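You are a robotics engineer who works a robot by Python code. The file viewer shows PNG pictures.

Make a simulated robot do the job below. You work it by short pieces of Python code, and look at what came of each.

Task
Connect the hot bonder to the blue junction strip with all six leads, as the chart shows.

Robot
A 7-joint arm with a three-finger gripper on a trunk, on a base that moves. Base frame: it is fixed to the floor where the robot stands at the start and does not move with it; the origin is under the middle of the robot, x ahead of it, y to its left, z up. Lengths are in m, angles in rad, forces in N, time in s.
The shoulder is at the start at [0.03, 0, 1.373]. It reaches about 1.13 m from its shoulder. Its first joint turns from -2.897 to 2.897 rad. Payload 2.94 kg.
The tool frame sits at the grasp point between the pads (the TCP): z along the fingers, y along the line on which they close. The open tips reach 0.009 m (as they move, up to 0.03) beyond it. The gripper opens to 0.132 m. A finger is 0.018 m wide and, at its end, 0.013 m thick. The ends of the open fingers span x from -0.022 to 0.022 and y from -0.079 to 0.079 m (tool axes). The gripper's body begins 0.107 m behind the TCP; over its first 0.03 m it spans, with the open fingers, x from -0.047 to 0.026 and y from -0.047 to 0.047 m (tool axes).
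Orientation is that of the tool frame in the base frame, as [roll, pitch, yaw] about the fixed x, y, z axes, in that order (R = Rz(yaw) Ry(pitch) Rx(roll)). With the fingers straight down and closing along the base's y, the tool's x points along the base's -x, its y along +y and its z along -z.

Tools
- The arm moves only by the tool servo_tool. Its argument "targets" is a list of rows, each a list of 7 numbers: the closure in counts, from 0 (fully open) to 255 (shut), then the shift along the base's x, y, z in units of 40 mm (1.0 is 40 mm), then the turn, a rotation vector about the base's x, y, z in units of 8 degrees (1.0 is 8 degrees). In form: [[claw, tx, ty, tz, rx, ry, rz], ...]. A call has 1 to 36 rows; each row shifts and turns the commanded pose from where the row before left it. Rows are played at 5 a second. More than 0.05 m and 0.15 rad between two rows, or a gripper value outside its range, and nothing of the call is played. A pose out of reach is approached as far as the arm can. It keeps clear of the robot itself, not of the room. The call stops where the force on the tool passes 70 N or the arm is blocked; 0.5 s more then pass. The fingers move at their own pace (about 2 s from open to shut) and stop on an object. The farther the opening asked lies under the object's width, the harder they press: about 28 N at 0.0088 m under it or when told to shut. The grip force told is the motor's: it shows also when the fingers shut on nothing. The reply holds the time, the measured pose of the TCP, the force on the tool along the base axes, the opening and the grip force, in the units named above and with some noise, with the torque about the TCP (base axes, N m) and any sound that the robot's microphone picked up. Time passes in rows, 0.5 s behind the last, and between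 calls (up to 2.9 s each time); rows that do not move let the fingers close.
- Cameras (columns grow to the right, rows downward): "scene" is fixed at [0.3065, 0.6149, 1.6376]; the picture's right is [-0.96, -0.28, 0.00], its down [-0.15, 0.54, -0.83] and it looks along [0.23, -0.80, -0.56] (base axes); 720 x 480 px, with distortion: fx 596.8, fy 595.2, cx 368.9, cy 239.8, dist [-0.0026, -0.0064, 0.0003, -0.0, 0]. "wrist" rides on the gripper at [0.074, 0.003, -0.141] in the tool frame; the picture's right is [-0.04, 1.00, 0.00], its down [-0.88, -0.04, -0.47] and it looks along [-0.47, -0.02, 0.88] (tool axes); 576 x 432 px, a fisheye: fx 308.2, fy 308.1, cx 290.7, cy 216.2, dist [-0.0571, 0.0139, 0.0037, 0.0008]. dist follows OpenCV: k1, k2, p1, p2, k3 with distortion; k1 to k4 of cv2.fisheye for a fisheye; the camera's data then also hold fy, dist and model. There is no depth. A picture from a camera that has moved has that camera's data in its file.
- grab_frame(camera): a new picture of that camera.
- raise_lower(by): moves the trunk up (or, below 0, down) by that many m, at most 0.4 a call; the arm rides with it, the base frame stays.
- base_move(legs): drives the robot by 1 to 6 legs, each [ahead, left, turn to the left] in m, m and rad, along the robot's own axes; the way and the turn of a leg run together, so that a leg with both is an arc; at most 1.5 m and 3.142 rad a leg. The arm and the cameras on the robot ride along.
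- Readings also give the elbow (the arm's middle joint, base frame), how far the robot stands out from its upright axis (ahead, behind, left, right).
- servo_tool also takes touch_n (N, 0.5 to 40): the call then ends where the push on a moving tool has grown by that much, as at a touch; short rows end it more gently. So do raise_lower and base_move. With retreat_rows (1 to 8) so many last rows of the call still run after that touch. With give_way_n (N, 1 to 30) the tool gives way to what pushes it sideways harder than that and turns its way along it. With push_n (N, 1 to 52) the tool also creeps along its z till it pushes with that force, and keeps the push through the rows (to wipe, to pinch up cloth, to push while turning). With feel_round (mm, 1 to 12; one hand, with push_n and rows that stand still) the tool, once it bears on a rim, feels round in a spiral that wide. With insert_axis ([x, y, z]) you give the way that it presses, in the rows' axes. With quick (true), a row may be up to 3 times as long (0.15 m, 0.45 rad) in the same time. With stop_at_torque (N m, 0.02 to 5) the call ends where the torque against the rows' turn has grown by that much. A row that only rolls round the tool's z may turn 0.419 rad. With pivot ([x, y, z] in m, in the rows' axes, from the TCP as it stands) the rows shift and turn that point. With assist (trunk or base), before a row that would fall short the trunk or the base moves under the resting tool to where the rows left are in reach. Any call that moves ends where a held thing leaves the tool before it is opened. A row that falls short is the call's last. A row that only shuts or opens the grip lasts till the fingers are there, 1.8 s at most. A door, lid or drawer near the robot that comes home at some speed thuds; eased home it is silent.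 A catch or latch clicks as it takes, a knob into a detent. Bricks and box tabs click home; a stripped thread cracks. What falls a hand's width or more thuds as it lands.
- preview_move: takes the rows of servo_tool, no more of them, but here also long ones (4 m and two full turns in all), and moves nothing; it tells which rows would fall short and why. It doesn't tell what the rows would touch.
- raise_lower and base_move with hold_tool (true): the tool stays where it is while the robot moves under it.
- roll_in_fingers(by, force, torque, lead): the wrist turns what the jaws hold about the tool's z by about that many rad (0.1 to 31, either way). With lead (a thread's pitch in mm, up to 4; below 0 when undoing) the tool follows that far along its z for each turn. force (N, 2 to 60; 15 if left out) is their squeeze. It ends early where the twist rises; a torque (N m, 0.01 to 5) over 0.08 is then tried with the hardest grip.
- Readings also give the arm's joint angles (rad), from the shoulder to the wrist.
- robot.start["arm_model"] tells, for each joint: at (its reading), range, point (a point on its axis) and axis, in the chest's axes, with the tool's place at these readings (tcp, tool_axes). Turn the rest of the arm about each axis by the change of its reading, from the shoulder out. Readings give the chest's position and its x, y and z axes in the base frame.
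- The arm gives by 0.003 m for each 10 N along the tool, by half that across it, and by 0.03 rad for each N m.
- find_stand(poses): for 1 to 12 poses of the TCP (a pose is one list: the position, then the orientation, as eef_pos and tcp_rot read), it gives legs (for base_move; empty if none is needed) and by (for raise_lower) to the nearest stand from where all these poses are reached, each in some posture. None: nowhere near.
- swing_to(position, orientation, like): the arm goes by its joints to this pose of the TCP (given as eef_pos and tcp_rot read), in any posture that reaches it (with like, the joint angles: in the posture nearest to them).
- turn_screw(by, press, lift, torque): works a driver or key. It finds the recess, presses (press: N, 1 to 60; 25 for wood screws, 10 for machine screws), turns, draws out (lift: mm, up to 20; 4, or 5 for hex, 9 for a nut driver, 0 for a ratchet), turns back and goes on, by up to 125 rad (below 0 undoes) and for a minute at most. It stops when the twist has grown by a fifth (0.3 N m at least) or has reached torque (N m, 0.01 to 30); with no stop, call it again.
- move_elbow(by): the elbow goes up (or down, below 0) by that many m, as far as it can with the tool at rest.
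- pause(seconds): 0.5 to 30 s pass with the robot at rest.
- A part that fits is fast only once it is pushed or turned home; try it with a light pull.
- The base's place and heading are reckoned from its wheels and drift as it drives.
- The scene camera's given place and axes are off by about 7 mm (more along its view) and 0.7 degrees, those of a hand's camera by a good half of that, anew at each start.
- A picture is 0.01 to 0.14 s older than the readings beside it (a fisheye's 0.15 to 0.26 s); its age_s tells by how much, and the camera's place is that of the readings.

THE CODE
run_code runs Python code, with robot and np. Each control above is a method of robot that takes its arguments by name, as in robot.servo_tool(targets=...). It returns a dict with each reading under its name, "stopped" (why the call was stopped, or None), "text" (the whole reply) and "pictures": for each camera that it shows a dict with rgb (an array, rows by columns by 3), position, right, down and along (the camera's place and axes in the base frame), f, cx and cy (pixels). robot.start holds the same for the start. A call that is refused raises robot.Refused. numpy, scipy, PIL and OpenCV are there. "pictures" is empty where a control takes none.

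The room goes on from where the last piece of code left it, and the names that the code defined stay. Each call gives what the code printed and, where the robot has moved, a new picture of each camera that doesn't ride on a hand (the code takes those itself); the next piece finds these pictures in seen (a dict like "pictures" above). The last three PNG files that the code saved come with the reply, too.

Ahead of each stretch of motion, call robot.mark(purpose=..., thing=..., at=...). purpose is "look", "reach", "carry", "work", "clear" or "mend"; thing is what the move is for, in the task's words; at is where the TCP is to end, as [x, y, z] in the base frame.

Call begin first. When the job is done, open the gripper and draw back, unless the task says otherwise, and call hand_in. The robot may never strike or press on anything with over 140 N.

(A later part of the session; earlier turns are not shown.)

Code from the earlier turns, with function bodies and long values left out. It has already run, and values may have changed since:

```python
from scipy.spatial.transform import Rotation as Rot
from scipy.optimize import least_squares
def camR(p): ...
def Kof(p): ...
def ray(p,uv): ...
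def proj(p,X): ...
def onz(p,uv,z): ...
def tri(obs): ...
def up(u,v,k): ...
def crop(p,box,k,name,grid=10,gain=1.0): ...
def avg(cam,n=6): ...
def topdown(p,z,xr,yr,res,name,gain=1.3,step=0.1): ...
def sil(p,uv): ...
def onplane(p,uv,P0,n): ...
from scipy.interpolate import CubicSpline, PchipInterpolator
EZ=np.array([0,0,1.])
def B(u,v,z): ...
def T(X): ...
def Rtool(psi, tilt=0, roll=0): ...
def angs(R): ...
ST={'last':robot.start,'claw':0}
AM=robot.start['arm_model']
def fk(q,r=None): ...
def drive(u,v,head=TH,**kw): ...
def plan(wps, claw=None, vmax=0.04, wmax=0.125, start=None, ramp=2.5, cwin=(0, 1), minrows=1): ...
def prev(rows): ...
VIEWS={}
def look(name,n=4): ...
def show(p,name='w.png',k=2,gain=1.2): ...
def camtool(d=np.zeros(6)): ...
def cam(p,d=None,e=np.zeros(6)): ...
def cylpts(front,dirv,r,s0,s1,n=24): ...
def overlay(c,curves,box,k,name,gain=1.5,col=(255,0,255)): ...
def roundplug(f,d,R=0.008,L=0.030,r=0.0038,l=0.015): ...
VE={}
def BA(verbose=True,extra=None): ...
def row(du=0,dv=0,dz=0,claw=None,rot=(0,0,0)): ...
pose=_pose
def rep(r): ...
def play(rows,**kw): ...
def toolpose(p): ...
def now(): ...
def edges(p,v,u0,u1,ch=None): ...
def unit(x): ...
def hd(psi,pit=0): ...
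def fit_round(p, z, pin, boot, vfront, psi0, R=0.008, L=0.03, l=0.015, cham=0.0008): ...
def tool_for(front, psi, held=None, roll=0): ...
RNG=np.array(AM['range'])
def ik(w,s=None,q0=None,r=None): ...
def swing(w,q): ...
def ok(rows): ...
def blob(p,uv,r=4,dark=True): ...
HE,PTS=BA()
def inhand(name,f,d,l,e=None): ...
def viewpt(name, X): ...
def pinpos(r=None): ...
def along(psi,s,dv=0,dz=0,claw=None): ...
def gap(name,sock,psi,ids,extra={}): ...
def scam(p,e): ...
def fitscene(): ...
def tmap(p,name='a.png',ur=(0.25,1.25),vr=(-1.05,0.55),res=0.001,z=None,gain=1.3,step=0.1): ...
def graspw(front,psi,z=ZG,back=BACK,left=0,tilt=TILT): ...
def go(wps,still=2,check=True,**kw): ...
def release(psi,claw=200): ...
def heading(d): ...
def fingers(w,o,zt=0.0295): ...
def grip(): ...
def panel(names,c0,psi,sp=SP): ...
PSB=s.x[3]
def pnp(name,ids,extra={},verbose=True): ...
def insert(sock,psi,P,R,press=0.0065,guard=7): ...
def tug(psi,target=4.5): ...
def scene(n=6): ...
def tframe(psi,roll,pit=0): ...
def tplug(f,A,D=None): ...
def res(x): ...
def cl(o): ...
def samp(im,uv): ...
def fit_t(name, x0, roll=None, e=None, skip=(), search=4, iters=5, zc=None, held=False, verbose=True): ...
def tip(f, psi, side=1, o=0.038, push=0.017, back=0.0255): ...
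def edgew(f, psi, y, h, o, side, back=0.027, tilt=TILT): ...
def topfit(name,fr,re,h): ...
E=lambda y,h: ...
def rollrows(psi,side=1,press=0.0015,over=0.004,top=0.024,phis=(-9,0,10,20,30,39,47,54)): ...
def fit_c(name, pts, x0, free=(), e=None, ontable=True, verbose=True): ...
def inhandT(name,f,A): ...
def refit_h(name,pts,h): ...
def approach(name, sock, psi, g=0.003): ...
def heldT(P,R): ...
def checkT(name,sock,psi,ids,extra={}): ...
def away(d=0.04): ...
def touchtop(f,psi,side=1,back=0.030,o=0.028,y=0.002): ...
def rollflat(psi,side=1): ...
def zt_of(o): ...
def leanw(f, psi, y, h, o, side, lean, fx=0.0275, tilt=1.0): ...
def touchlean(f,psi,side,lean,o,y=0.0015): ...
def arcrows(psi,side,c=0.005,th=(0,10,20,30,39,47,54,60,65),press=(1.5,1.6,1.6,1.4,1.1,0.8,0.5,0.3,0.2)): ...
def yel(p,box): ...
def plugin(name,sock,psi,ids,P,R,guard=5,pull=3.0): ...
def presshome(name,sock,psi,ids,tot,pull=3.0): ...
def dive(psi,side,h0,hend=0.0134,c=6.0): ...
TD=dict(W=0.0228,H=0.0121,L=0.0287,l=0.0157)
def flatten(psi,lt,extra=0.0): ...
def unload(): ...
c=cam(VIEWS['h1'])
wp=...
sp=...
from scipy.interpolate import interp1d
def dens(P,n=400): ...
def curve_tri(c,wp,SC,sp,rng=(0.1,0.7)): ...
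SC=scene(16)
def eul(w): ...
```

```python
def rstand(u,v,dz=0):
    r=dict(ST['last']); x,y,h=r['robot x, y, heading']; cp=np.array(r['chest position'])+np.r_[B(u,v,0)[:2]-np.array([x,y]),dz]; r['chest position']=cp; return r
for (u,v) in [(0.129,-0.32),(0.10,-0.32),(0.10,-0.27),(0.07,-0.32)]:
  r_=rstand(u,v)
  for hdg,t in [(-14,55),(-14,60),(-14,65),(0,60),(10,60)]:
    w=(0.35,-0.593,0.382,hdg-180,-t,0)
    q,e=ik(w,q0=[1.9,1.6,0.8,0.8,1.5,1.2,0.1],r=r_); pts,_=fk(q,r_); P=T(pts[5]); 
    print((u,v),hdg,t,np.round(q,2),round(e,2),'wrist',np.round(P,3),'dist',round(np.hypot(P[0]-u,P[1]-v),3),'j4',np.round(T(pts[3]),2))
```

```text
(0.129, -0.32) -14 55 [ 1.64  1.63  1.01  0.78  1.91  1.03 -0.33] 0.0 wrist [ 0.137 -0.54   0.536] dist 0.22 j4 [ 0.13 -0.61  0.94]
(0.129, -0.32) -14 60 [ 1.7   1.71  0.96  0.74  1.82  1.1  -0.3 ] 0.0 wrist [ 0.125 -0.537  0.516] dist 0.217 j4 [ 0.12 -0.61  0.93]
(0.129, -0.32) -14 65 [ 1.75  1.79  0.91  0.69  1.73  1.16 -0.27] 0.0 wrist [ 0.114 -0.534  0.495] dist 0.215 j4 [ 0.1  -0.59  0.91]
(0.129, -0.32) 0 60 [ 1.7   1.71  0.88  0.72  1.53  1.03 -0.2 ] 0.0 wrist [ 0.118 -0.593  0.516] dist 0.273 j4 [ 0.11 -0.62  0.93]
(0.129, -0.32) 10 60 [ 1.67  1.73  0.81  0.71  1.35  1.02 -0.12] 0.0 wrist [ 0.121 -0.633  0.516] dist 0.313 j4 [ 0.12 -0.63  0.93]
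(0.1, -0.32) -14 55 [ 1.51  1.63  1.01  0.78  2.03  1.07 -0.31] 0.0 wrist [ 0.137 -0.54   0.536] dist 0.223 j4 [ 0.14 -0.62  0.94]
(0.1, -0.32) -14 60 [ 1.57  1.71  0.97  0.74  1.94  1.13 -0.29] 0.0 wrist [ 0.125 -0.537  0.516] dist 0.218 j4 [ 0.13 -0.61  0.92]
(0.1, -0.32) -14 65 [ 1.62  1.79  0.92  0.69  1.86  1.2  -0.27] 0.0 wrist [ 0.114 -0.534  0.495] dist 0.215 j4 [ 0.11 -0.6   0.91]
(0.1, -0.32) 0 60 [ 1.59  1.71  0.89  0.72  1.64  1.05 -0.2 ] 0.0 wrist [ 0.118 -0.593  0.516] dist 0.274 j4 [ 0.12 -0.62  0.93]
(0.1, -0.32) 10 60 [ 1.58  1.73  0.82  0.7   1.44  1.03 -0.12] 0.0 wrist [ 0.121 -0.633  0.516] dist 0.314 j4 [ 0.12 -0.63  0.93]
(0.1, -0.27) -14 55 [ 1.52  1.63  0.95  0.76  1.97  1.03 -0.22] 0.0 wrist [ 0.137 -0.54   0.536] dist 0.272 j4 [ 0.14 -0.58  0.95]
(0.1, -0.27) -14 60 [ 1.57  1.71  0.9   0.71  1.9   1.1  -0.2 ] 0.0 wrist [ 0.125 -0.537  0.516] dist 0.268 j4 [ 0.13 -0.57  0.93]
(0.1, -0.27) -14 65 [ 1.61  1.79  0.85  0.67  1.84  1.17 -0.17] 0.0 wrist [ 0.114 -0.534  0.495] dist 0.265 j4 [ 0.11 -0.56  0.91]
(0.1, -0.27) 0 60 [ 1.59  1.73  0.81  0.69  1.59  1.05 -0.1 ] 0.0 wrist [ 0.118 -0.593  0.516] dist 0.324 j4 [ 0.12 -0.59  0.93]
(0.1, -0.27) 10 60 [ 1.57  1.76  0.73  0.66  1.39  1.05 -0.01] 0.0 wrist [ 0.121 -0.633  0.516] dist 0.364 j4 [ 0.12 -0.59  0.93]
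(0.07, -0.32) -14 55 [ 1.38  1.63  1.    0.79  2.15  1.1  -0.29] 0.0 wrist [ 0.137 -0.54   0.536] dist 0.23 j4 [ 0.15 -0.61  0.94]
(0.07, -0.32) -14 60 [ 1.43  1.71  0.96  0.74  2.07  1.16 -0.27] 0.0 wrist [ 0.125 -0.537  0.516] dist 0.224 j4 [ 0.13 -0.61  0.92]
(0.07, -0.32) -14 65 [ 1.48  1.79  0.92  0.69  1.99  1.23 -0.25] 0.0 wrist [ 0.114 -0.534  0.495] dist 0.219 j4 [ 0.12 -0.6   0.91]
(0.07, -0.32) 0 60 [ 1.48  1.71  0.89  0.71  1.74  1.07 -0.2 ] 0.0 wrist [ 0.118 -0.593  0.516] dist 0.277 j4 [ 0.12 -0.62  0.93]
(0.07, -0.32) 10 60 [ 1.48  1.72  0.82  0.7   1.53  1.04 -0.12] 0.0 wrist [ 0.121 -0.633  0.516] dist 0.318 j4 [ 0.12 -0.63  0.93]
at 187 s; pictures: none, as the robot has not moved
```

```python
def R2(h,t,g): return Rtool(h,t,0)@Rot.from_euler('z',g,degrees=True).as_matrix()
def angs2(R,g0=0):
    z=T(R[:,2]); h=np.degrees(np.arctan2(z[1],z[0])); t=np.degrees(np.arccos(-z[2])); M=Rtool(h,t,0).T@R; g=np.degrees(np.arctan2(M[1,0],M[0,0])); return np.array([h,t,g+360*np.round((g0-g)/360)])
def plan2(wps,g0=0,claw=None,vmax=0.04,wmax=0.135,ramp=2.5,start=None):
    p0,R0=start or pose(); W=np.array([list(T(p0))+list(angs2(R0,g0))]+[list(w) for w in wps],float)
    def cost(Q):
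        Rs=Rot.from_matrix([R2(*q[3:]) for q in Q]); da=(Rs[1:]*Rs[:-1].inv()).magnitude()
        return np.maximum(np.linalg.norm(np.diff(Q[:,:3],axis=0),axis=1)/vmax,da/wmax)+1e-9
    s=np.r_[0,np.cumsum(cost(W))]; f=PchipInterpolator(s,W); ss=np.linspace(0,s[-1],400); c=np.r_[0,np.cumsum(cost(f(ss)))]
    n=1
    while True:
        k=np.arange(n)+.5; w=np.minimum(1,np.minimum(k,n-k)/ramp+0.1)
        if w.sum()>=c[-1]: break
        n+=1
    Q=f(np.interp(np.cumsum(w)/w.sum()*c[-1],c,ss)); rows=[];pp,RR=p0,R0; c0=ST['claw']; c1=c0 if claw is None else claw
    for i,q in enumerate(Q):
        p=B(*q[:3]); R=R2(*q[3:]); rows.append([float(round(c0+(c1-c0)*(i+1)/n,1))]+[float(x) for x in (p-pp)/0.04]+[float(x) for x in Rot.from_matrix(R@RR.T).as_rotvec()/np.radians(8)]); pp,RR=p,R
    return rows
robot.mark(purpose='mend',thing='hanging brown plug',at=[float(x) for x in B(0.348,-0.59,0.389)])
r=drive(0.10,-0.30,head=-0.317)
rows=plan2([(0.27,-0.61,0.62,42,52,60),(0.28,-0.60,0.49,20,57,130),(0.292,-0.585,0.41,-5,60,180)],claw=cl(0.046)); rows+=[row(claw=rows[-1][0])]*2
print(len(rows),ok(rows))
```

```text
t=188.8 tcp(T) [ 0.2641 -0.5812  0.7306] ang [48.1 50.  -0. ] F(T) [-0.9  0.3  0. ] tq [0.03 0.02 0.  ] open 0.0396 grip 0.0 stop None {}
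base [ 0.0957 -0.3053  0.    ] -0.317
32 (True, 'every row is in reach')
at 189 s; pictures: scene
```

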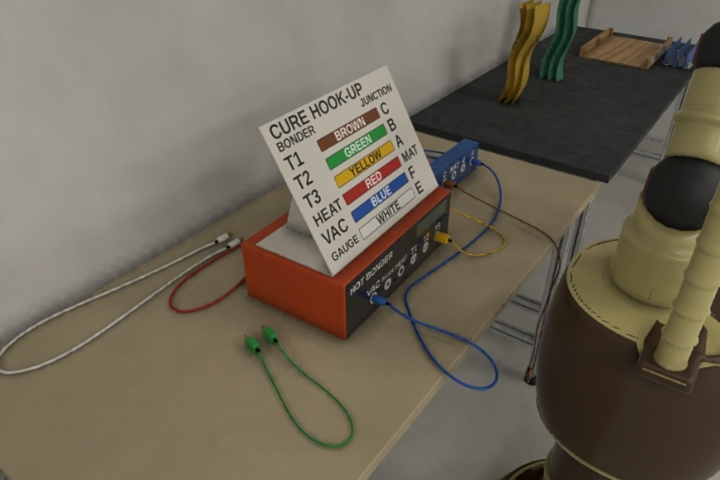

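```python
r=play(rows); print(r['joint angles'], angs2(pose()[1],180))
p=look('h2',4); show(p,'w.png',2,1.4); SC=scene(6); crop(SC,(480,280,620,420),6,'s.png',gain=1.6)
```

```text
t=195.4 tcp(T) [ 0.2921 -0.5828  0.4082] ang [175.  -60.1  -0. ] F(T) [-0.   0.8 -0.4] tq [-0.   -0.02 -0.02] open 0.046 grip 0.1 stop None {'mean force': [0.07, -0.05, -0.11]}
[1.799, 1.665, 0.78, 0.956, 1.571, 1.028, -0.302] [ -4.9401  60.1033 180.0525]
at 195 s; pictures: scene, w.png, s.png
```

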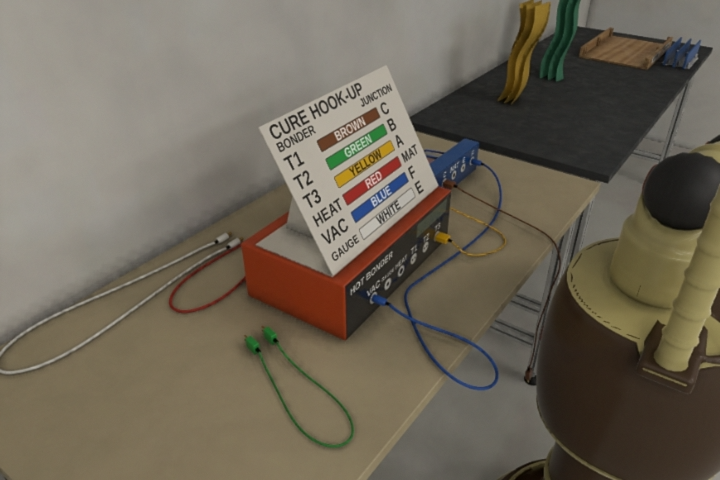

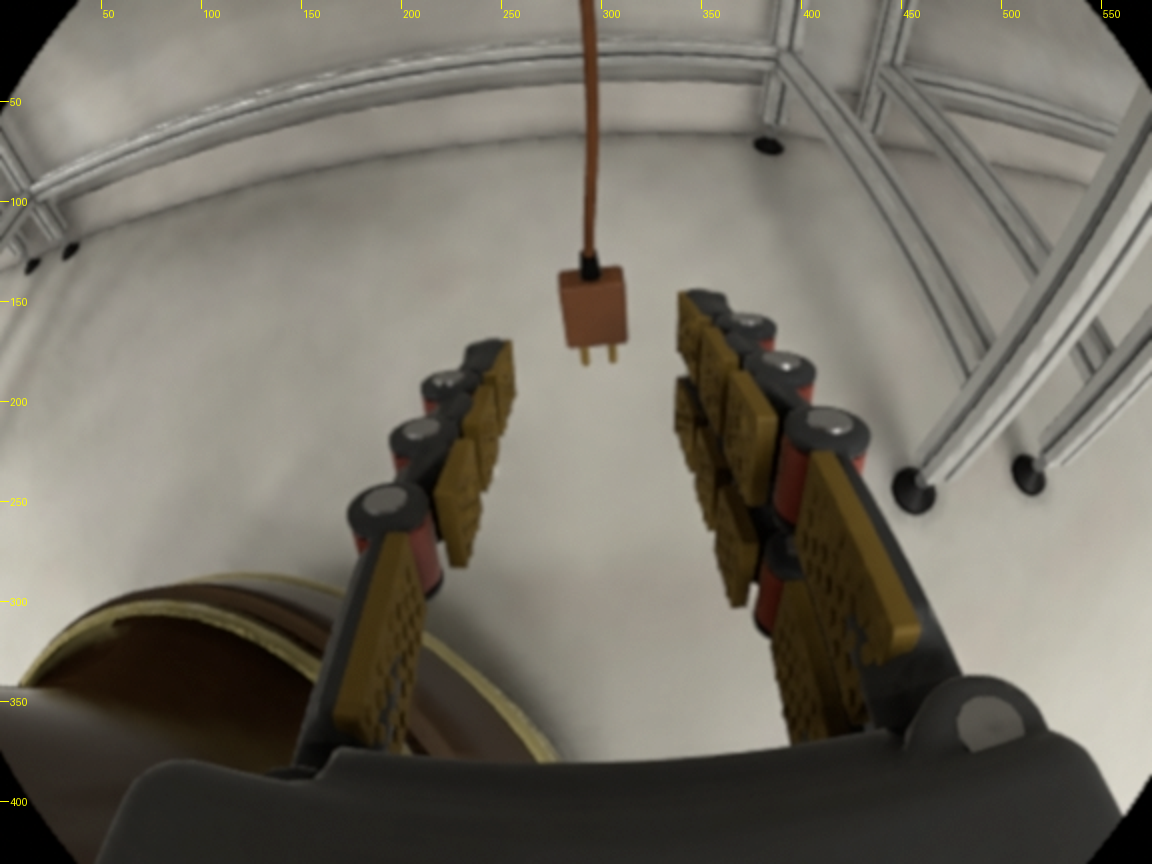

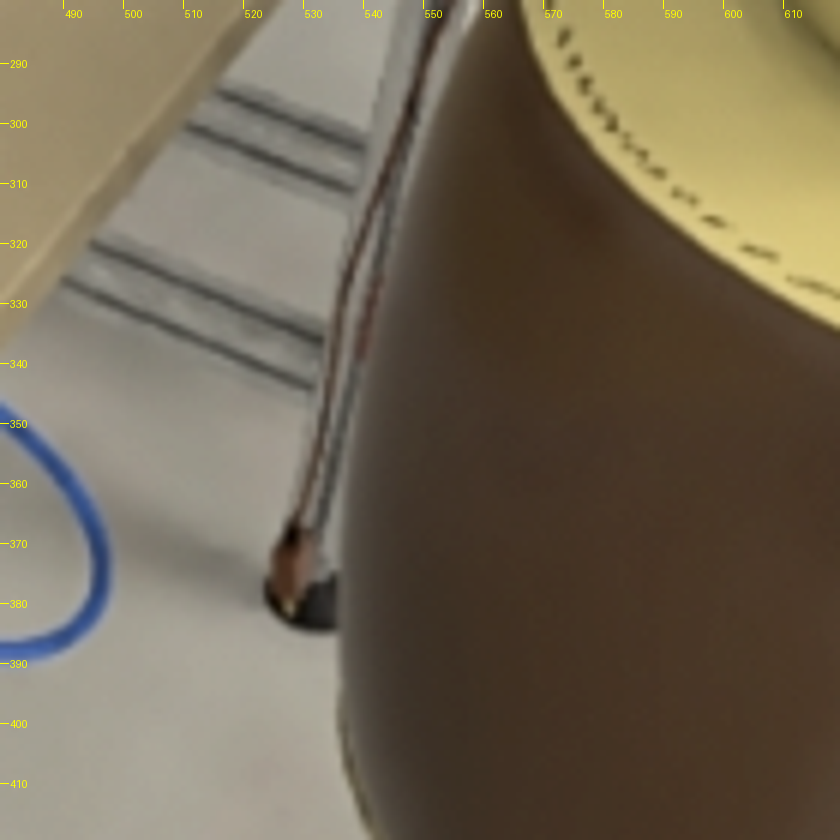

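```python
p=look('h2',8); crop(p,(265,115,330,190),14,'w.png',gain=1.8,grid=5)
```

```text
at 195 s; pictures: w.png
```

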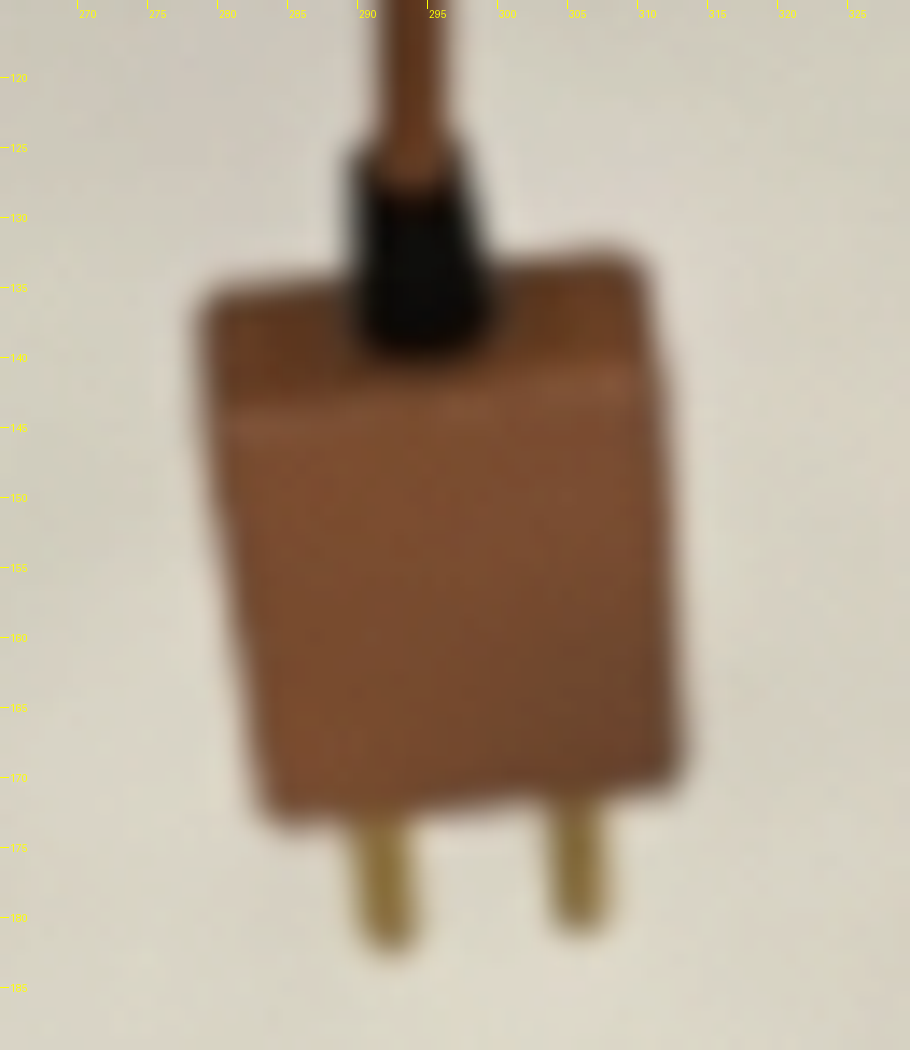

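```python
def Mof(pts,D=None):
    D=D or TD; return np.array([[D['l'],k[1]*.0055,0] if k[0]=='pin' else [-D['L']-.0095,0,0] if k[0]=='boot' else [(-D['L'] if k[0]<0 else 0),k[1]*D['W']/2,k[2]*D['H']/2] for k,uv in pts])
def fit_tool(pts,f0,A0,sp=(1,1,1),sr=(1,1,1),s=0.5):
    ct=camtool(HE); M=Mof(pts); UV=np.array([uv for k,uv in pts])
    def ps(x): return f0+x[:3],Rot.from_rotvec(x[3:]).as_matrix()@A0
    o=least_squares(lambda x: np.r_[x/np.r_[sp,sr],(proj(ct,M@ps(x)[1].T+ps(x)[0])-UV).ravel()/s],np.zeros(6),x_scale=0.001)
    sd=np.sqrt(np.diag(np.linalg.inv(o.jac.T@o.jac))); print('sd',np.round(sd[:3]*1000,1),np.round(np.degrees(sd[3:]),1),'res',np.round(o.fun[6:]*s,1)); return ps(o.x)
P,R=toolpose(VIEWS['h2'])
d0=R.T@-EZ; u0=R.T@hd(175); A0=np.array([d0,np.cross(u0,d0),u0]).T
pts=[((-1,1,-1),(310.5,131.8)),((-1,-1,-1),(278.0,135.0)),((-1,1,1),(312.3,140.5)),((-1,-1,1),(278.7,143.8)),((1,1,1),(313.7,171.2)),((1,-1,1),(283.3,174.3)),(('pin',1),(306,180.5)),(('pin',-1),(292.5,181.8))]
f,A=fit_tool(pts,R.T@(B(0.364,-0.59,0.352)-P),A0)
fw=P+R@f; Aw=R@A; print('front',T(fw),'d',T(Aw[:,0]),'up',T(Aw[:,2]),heading(-Aw[:,2]))
overlay(cam(VIEWS['h2']),tplug(fw,Aw),(265,115,330,190),10,'w.png',gain=1.8)
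print('scene px of boot',proj(SC,fw-Aw[:,0]*0.035))
```

```text
sd [0.7 0.2 2. ] [1.  0.8 0.4] res [-0.4 -0.8  0.5 -0.7 -0.3  0.6  0.3  0.6 -0.1 -0.2  0.1 -0.2  0.1  0.3 -0.1  0.4]
front [ 0.3623 -0.59    0.3544] d [-0.1239 -0.0419 -0.9914] up [-0.9918  0.0355  0.1225] -2.0521859888743954
scene px of boot [528.7558 369.1101]
at 195 s; pictures: w.png
```

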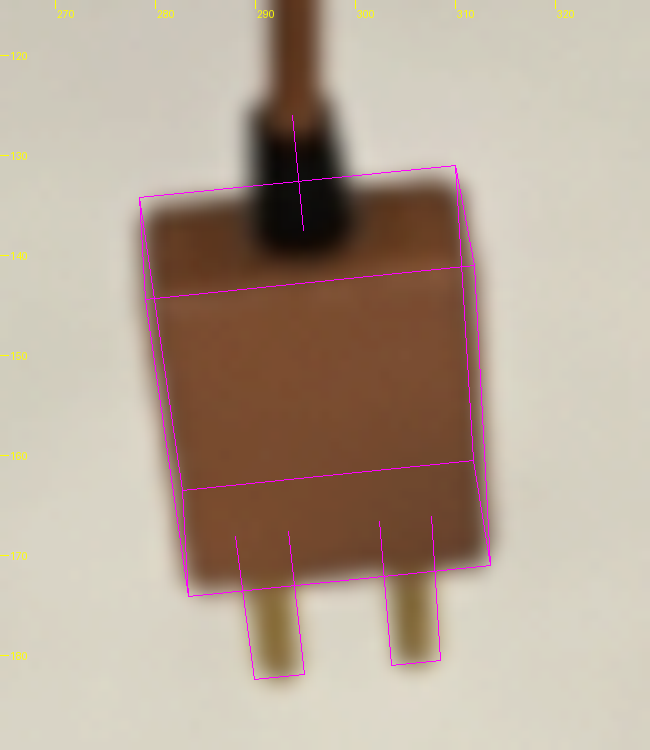

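```python
fH2,AH2,ptsH2=fw,Aw,pts
def goR(P1,R1,n=None,claw=None,vmax=0.02,wmax=0.06,still=2):
    p0,R0=pose(); rv=Rot.from_matrix(R1@R0.T).as_rotvec(); n=n or max(2,int(np.ceil(max(np.linalg.norm(P1-p0)/vmax,np.linalg.norm(rv)/wmax)))+1)
    k=np.arange(n)+.5; w=np.minimum(1,np.minimum(k,n-k)/2+0.1); w/=w.sum(); c0=ST['claw']; c1=c0 if claw is None else claw
    rows=[[float(c0+(c1-c0)*(i+1)/n)]+[float(x) for x in (P1-p0)*w[i]/0.04]+[float(x) for x in rv*w[i]/np.radians(8)] for i in range(n)]
    return rows+[row(claw=c1)]*still
def Aof(t): # plug axes in the tool frame for an insertion tilt t
    t=np.radians(t); d=np.array([-np.cos(t),0,np.sin(t)]); u=np.array([-np.sin(t),0,-np.cos(t)]); return np.array([d,np.cross(u,d),u]).T
At=Aof(23); ft=At@np.array([0.0355,0,-0.0175])
R1=Aw@At.T; P1=fw-R1@ft; print(T(P1),angs2(R1,180),ft)
rows=goR(P1,R1,claw=cl(0.034)); o,t=ok(rows); print(t)
if o:
    play(rows); p=look('h3',6); crop(p,(255,150,345,260),9,'w.png',gain=1.8,grid=5)
```

```text
[ 0.3494 -0.5879  0.3917] [ -3.2493  59.9921 176.958 ] [-0.0258  0.      0.03  ]
every row is in reach
t=197.1 tcp(T) [ 0.3501 -0.5893  0.3929] ang [178.2 -59.9   2.5] F(T) [-0.8  1.   0.2] tq [-0.01 -0.03 -0.01] open 0.0345 grip 0.1 stop None {'mean force': [-0.03, -0.28, -0.01]}
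at 197 s; pictures: scene, w.png
```

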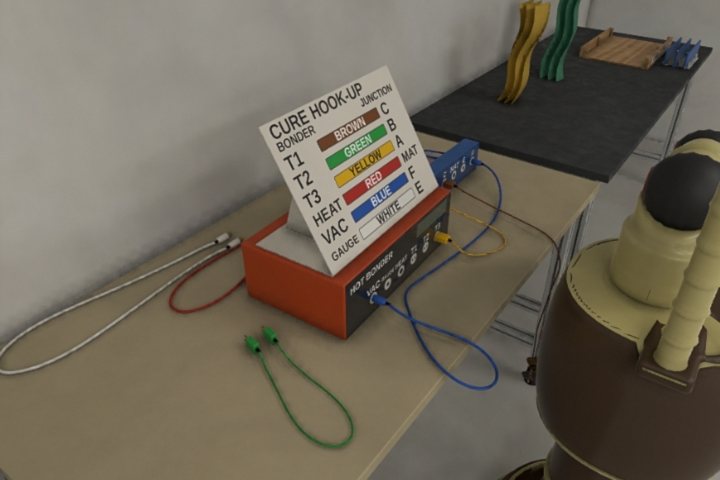

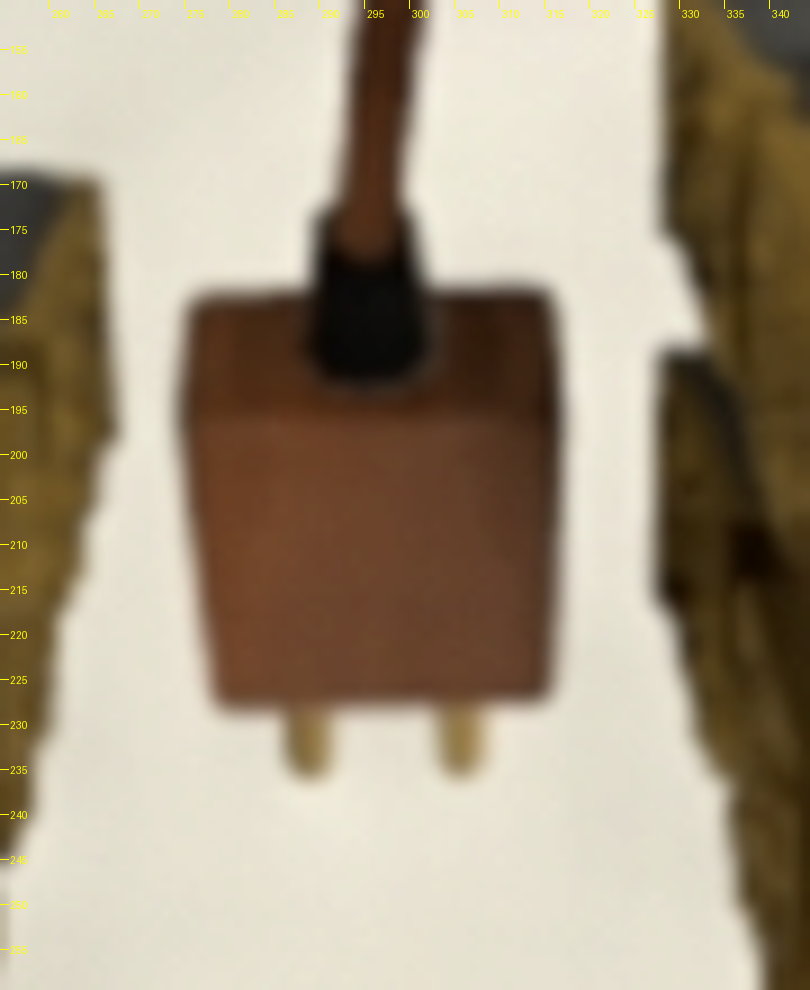

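```python
pts3=[((-1,1,-1),(316.0,181.0)),((-1,-1,-1),(275.3,181.7)),((-1,1,1),(317.5,195.6)),((-1,-1,1),(274.3,196.3)),((1,1,1),(316.0,228.0)),((1,-1,1),(278.0,229.0)),(('pin',1),(305.8,234.8)),(('pin',-1),(288.8,235.2))]
P,R=toolpose(VIEWS['h3']); f,A=fit_tool(pts3,R.T@(fH2-P),R.T@AH2); print('single view',f,np.degrees(np.arcsin(A[2,0])),Aof(23).T@f)
# two views
def two(x):
    Aw=Rot.from_rotvec(x[3:6]).as_matrix()@AH2; fw=fH2+x[:3]; o=[]
    for nm,pt,sh in(('h2',ptsH2,0),('h3',pts3,1)):
        o.append((proj(cam(VIEWS[nm]),Mof(pt)@Aw.T+fw+sh*x[6:9])-np.array([uv for k,uv in pt])).ravel()/0.5)
    return np.concatenate(o+[x[6:9]/0.0008])
s=least_squares(two,np.zeros(9),x_scale=0.001); Aw=Rot.from_rotvec(s.x[3:6]).as_matrix()@AH2; fw=fH2+s.x[:3]+s.x[6:9]
f=R.T@(fw-P); A=R.T@Aw; print('two views',f,np.degrees(np.arcsin(A[2,0])),Aof(23).T@f,s.x[6:9],np.round(A,3))
overlay(cam(VIEWS['h3']),tplug(fw,Aw)+fingers(list(T(P))+list(angs(R)),0.0345,zt_of(0.0345)),(255,150,345,260),9,'w.png',gain=1.8)
```

```text
sd [0.7 0.1 1.2] [0.7 0.5 0.3] res [-0.1 -0.8  0.1 -0.6 -0.4  0.4  0.3  0.6 -0.3  0.   0.2 -0.2 -0.2  0.3  0.2  0.2]
single view [-0.0265 -0.0008  0.0316] 22.48837165936372 [ 0.0367 -0.0008 -0.0187]
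two views [-0.0265 -0.0008  0.0317] 22.554215483283667 [ 0.0368 -0.0008 -0.0188] [ 0.0007 -0.0007  0.0007] [[-0.924 -0.002 -0.384]
 [ 0.001  1.    -0.007]
 [ 0.384 -0.007 -0.923]]
at 197 s; pictures: w.png
```

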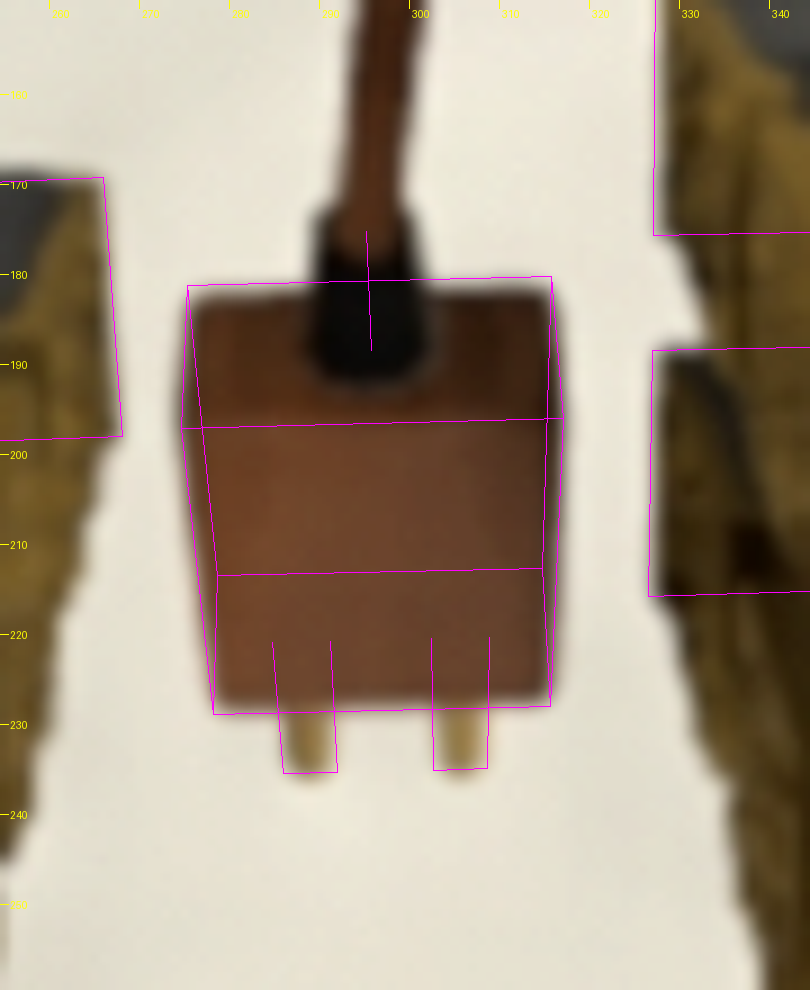

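```python
D=T(R@(A@np.array([0.001,-0.0005,-0.0012])))
play([row(*D,claw=205),row(claw=255),row(claw=255),row(claw=255)])
p=look('h4',6); crop(p,(255,150,345,260),9,'w.png',gain=1.8,grid=5)
```

```text
t=198.5 tcp(T) [ 0.3524 -0.5889  0.3937] ang [178.2 -59.8   2.4] F(T) [ 0.2 -0.   0.2] tq [ 0.04  0.01 -0.01] open 0.0243 grip 28.1 stop None {'mean force': [-0.21, 0.04, 0.13]}
at 199 s; pictures: scene, w.png
```

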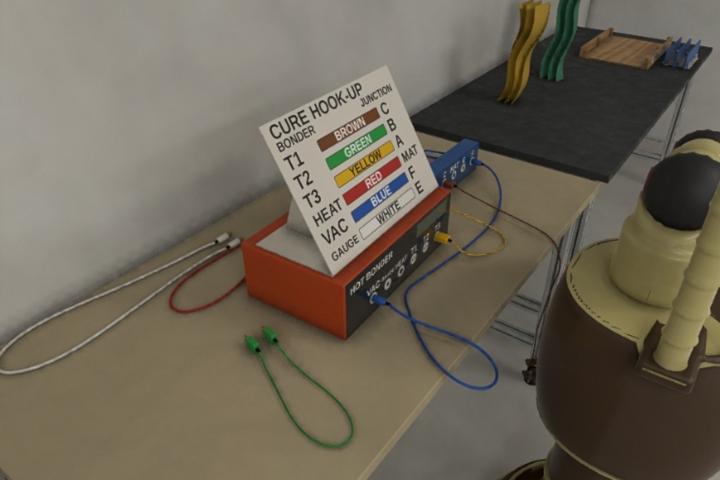

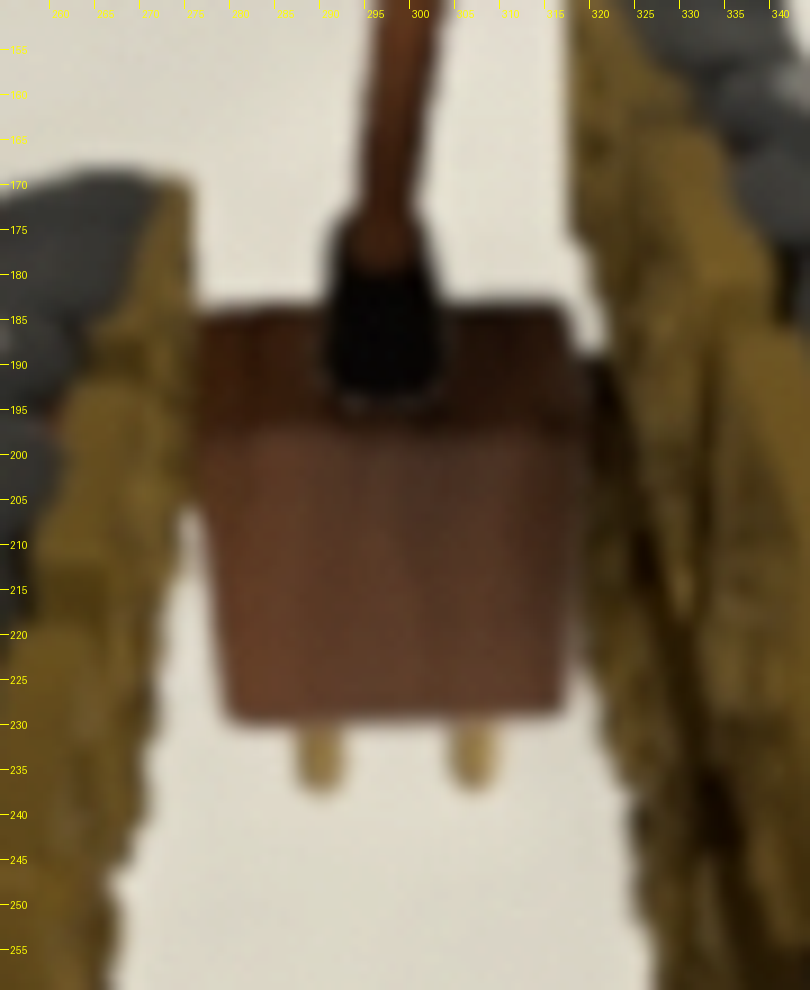

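```python
pts4=[((-1,1,-1),(318.0,182.4)),((-1,-1,-1),(276.6,183.2)),((-1,1,1),(319.5,197.0)),((-1,-1,1),(275.8,197.8)),((1,1,1),(317.6,229.6)),((1,-1,1),(279.2,230.6)),(('pin',1),(307.2,236.4)),(('pin',-1),(290.0,236.8))]
P,R=toolpose(VIEWS['h4']); f,A=fit_tool(pts4,R.T@(fw-P),R.T@Aw,sp=(.001,.002,.001),sr=(.05,.02,.05)); print(f,np.degrees(np.arcsin(A[2,0])),Aof(23).T@f,np.round(A,3))
HELD=dict(f=f,d=A[:,0],up=A[:,2],l=TD['l'])
tg=tool_for(PTS['T1']-hd(PSB)*(HELD['l']+0.035)+EZ*0.003,PSB); print(np.round(tg,3)); a2=angs2(Rtool(*tg[3:]),0)
wps=[(0.315,-0.61,0.47,12,58,155),(0.285,-0.66,0.66,32,50,102),(0.29,-0.68,0.85,32,38,55),(0.37,-0.58,0.955,18,28,20),(0.475,-0.36,0.94,3,23,3),tg[:3]+list(a2)]
rows=plan2(wps,g0=180,vmax=0.045,wmax=0.145); print(len(rows),ok(rows))
```

```text
sd [0.4 0.1 0.7] [0.7 0.4 0.3] res [-0.3 -0.7  0.4 -0.6 -0.5  0.5  0.5  0.7 -0.4  0.   0.4 -0.2 -0.2  0.3  0.2  0.2]
[-0.0269  0.      0.0304] 22.271809211052098 [ 0.0367  0.     -0.0174] [[-0.925 -0.005 -0.379]
 [-0.002  1.    -0.009]
 [ 0.379 -0.007 -0.925]]
[ 0.514 -0.287  0.887 -0.498 22.271 -0.498]
32 (True, 'every row is in reach')
at 199 s; pictures: scene
```

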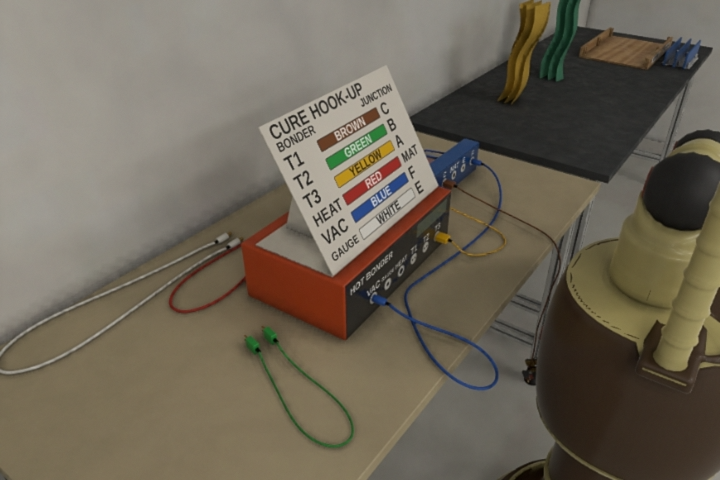

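```python
robot.mark(purpose='carry',thing='brown lead to T1',at=[float(x) for x in B(*tg[:3])])
r=play(rows+[row()]*2); print(r['joint angles'])
p=look('h5',6); show(p,'w.png',2,1.4)
```

```text
t=206.4 tcp(T) [ 0.5134 -0.2891  0.8856] ang [-0.4 22.3 -0.5] F(T) [ 0.8 -0.2 -0.2] tq [ 0.04  0.02 -0.02] open 0.0243 grip 27.7 stop None {'mean force': [0.17, -0.06, -0.32]}
[-0.061, -0.463, 1.26, 1.957, 1.4, -0.024, -1.356]
at 206 s; pictures: scene, w.png
```

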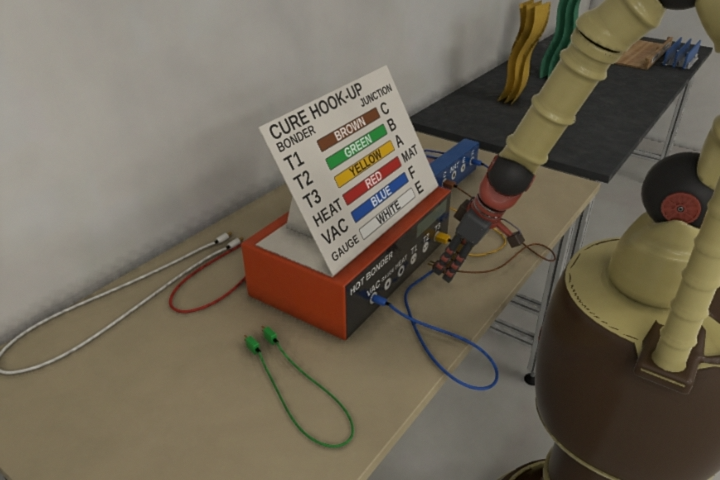

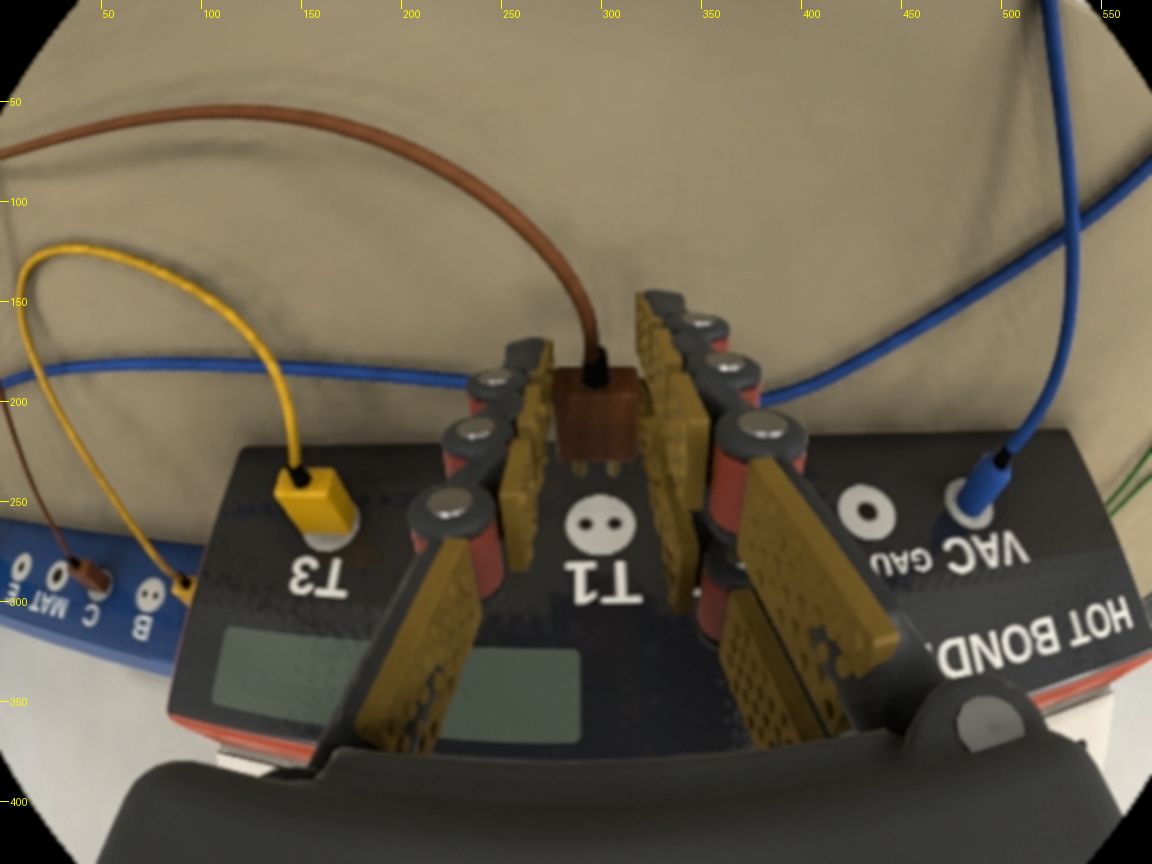

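```python
p=VIEWS['h5']
ex={'T1_R':blob(p,(292,261.5),4),'T1_L':blob(p,(307,261.2),4),'GAUGE':blob(p,(433,255.5),8),'MAT':blob(p,(28.5,287.5),4),'B_R':blob(p,(71.5,296.5),2),'B_L':blob(p,(77,298),2),'E':blob(p,(10.5,283.5),3)}
print(ex)
def pnp2(name,ob,sp=0.02,sr=0.01,sg={}):
    p=VIEWS[name]
    def res(e):
        c=cam(p,HE,e); return np.concatenate([e/np.array([sp,sp,0.002,0.004,0.004,sr])]+[(proj(c,PTS[n])-uv)/sg.get(n,0.3) for n,uv in ob.items()])
    o=least_squares(res,np.zeros(6),x_scale=0.001); e=o.x; VE[name]=e; p['ob']=ob
    print('pnp',name,'dP',np.round(T(e[:3])*1000,1),'dR',np.round(np.degrees(T(e[3:])),2),'sd',np.round(np.sqrt(np.diag(np.linalg.inv(o.jac.T@o.jac)))[:3]*1000,1),{n:np.round(proj(cam(p,HE,e),PTS[n])-uv,1).tolist() for n,uv in ob.items()}); return e
e=pnp2('h5',ex,sg={'MAT':.6,'E':.6,'B_L':.6,'B_R':.6})
crop(p,(255,160,345,290),7,'w.png',gain=1.8,grid=5); crop(p,(120,215,200,290),9,'a.png',gain=1.4,grid=5)
print({k:np.round(T(VE[k][:3])*1000,1).tolist() for k in list(VE)[-12:]})
```

```text
{'T1_R': (292.31, 261.58), 'T1_L': (306.9, 261.33), 'GAUGE': (433.22, 255.3), 'MAT': (28.26, 287.38), 'B_R': (71.84, 296.45), 'B_L': (77.35, 297.42), 'E': (10.2, 283.03)}
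pnp h5 dP [ 0.9  1.  -0.1] dR [0.2  0.1  0.18] sd [0.5 0.2 0.5] {'T1_R': [-0.0, 0.1], 'T1_L': [-0.0, 0.0], 'GAUGE': [0.0, -0.1], 'MAT': [0.1, -0.0], 'B_R': [-0.1, -0.3], 'B_L': [-0.1, -0.3], 'E': [0.2, 0.1]}
{'y19': [-0.7, 0.1, -0.7], 'y20': [1.1, -0.7, -0.0], 'y21a': [0.3, -0.9, -0.5], 'y22a': [0.4, 0.4, -0.2], 'y22b': [0.5, 0.3, -0.2], 'z6': [-1.8, 0.6, -1.6], 'z7': [-1.4, 0.4, -1.9], 'z8a': [-1.1, 0.3, -1.2], 'z9': [-1.3, 0.2, -1.4], 'z10a': [-1.2, -0.2, -1.0], 'z10b': [-1.3, -0.1, -1.0], 'h5': [0.9, 1.0, -0.1]}
at 206 s; pictures: w.png, a.png
```

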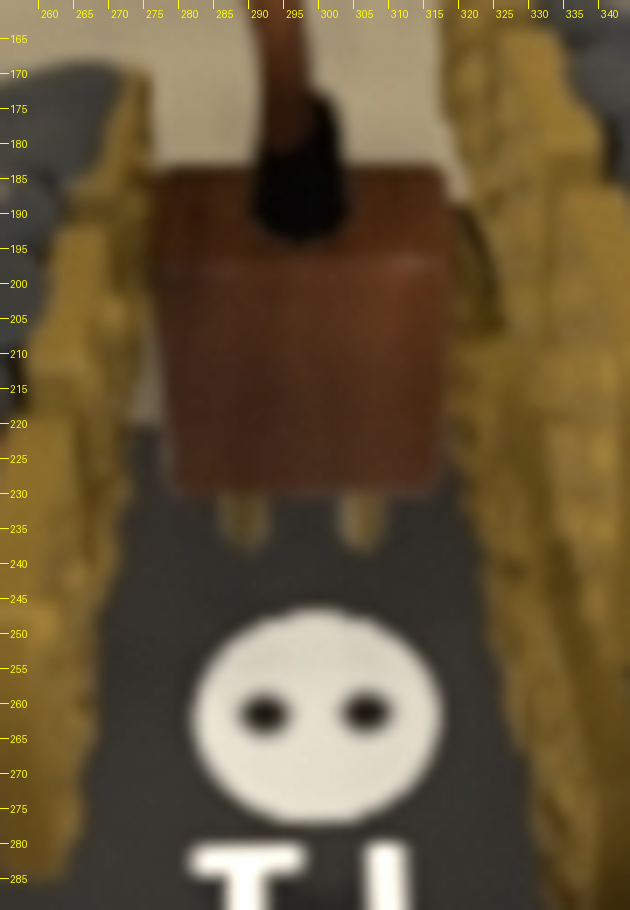

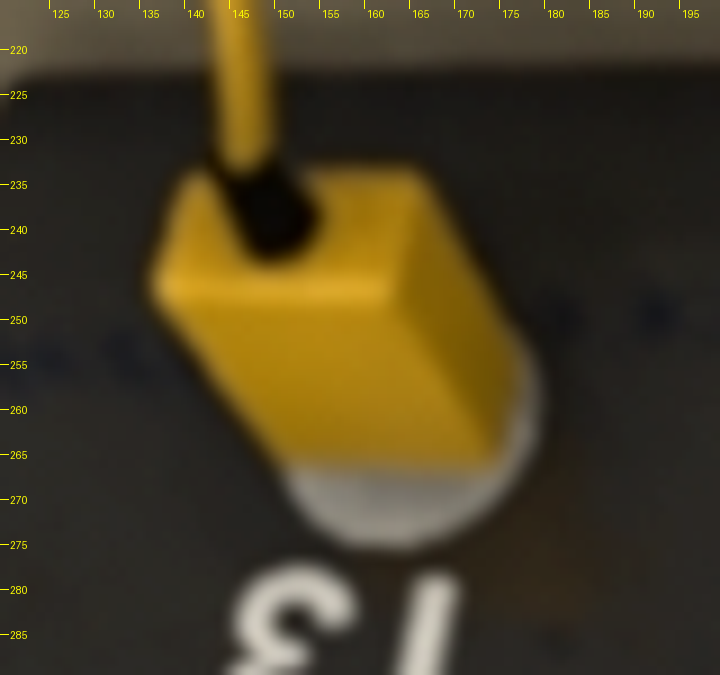

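```python
overlay(cam(VIEWS['h5'],HE,VE['h5']),tplug(PTS['T3'],tframe(PSB,0)),(120,215,200,290),9,'s.png',gain=1.4)
IDS=['T1_L','T1_R','T2_L','T2_R','GAUGE','HEAT','B_L','B_R','MAT','E']
r=approach('h5','T1',PSB)
if r:
    p=look('h6',6); P,R=checkT('h6','T1',PSB,IDS)
```

```text
t=208.1 tcp(T) [ 0.545  -0.2879  0.884 ] ang [-0.7 22.4 -0.8] F(T) [ 0.3  0.9 -0.8] tq [-0.04 -0.02  0.01] open 0.0243 grip 28.2 stop None {'mean force': [-0.42, 0.28, -0.67]}
  q [-0.07, -0.34, 1.201, 1.895, 1.398, -0.04, -1.339]
pnp h6 dP [ 1.9 -0.6  0. ] dR [ 0.16 -0.06  0.01] {'T1_L': [-0.2, -0.2], 'T1_R': [-0.6, 0.0], 'T2_L': [0.2, -0.6], 'T2_R': [0.5, 0.6], 'GAUGE': [0.2, 0.3], 'B_L': [-0.0, -0.1], 'B_R': [-0.1, -0.0], 'MAT': [0.0, 0.2]}
front face: along -18.1, left -1.1, up 0.6 mm dir [-0.8  0.2]
roll -0.2
at 208 s; pictures: scene, s.png, a.png
```

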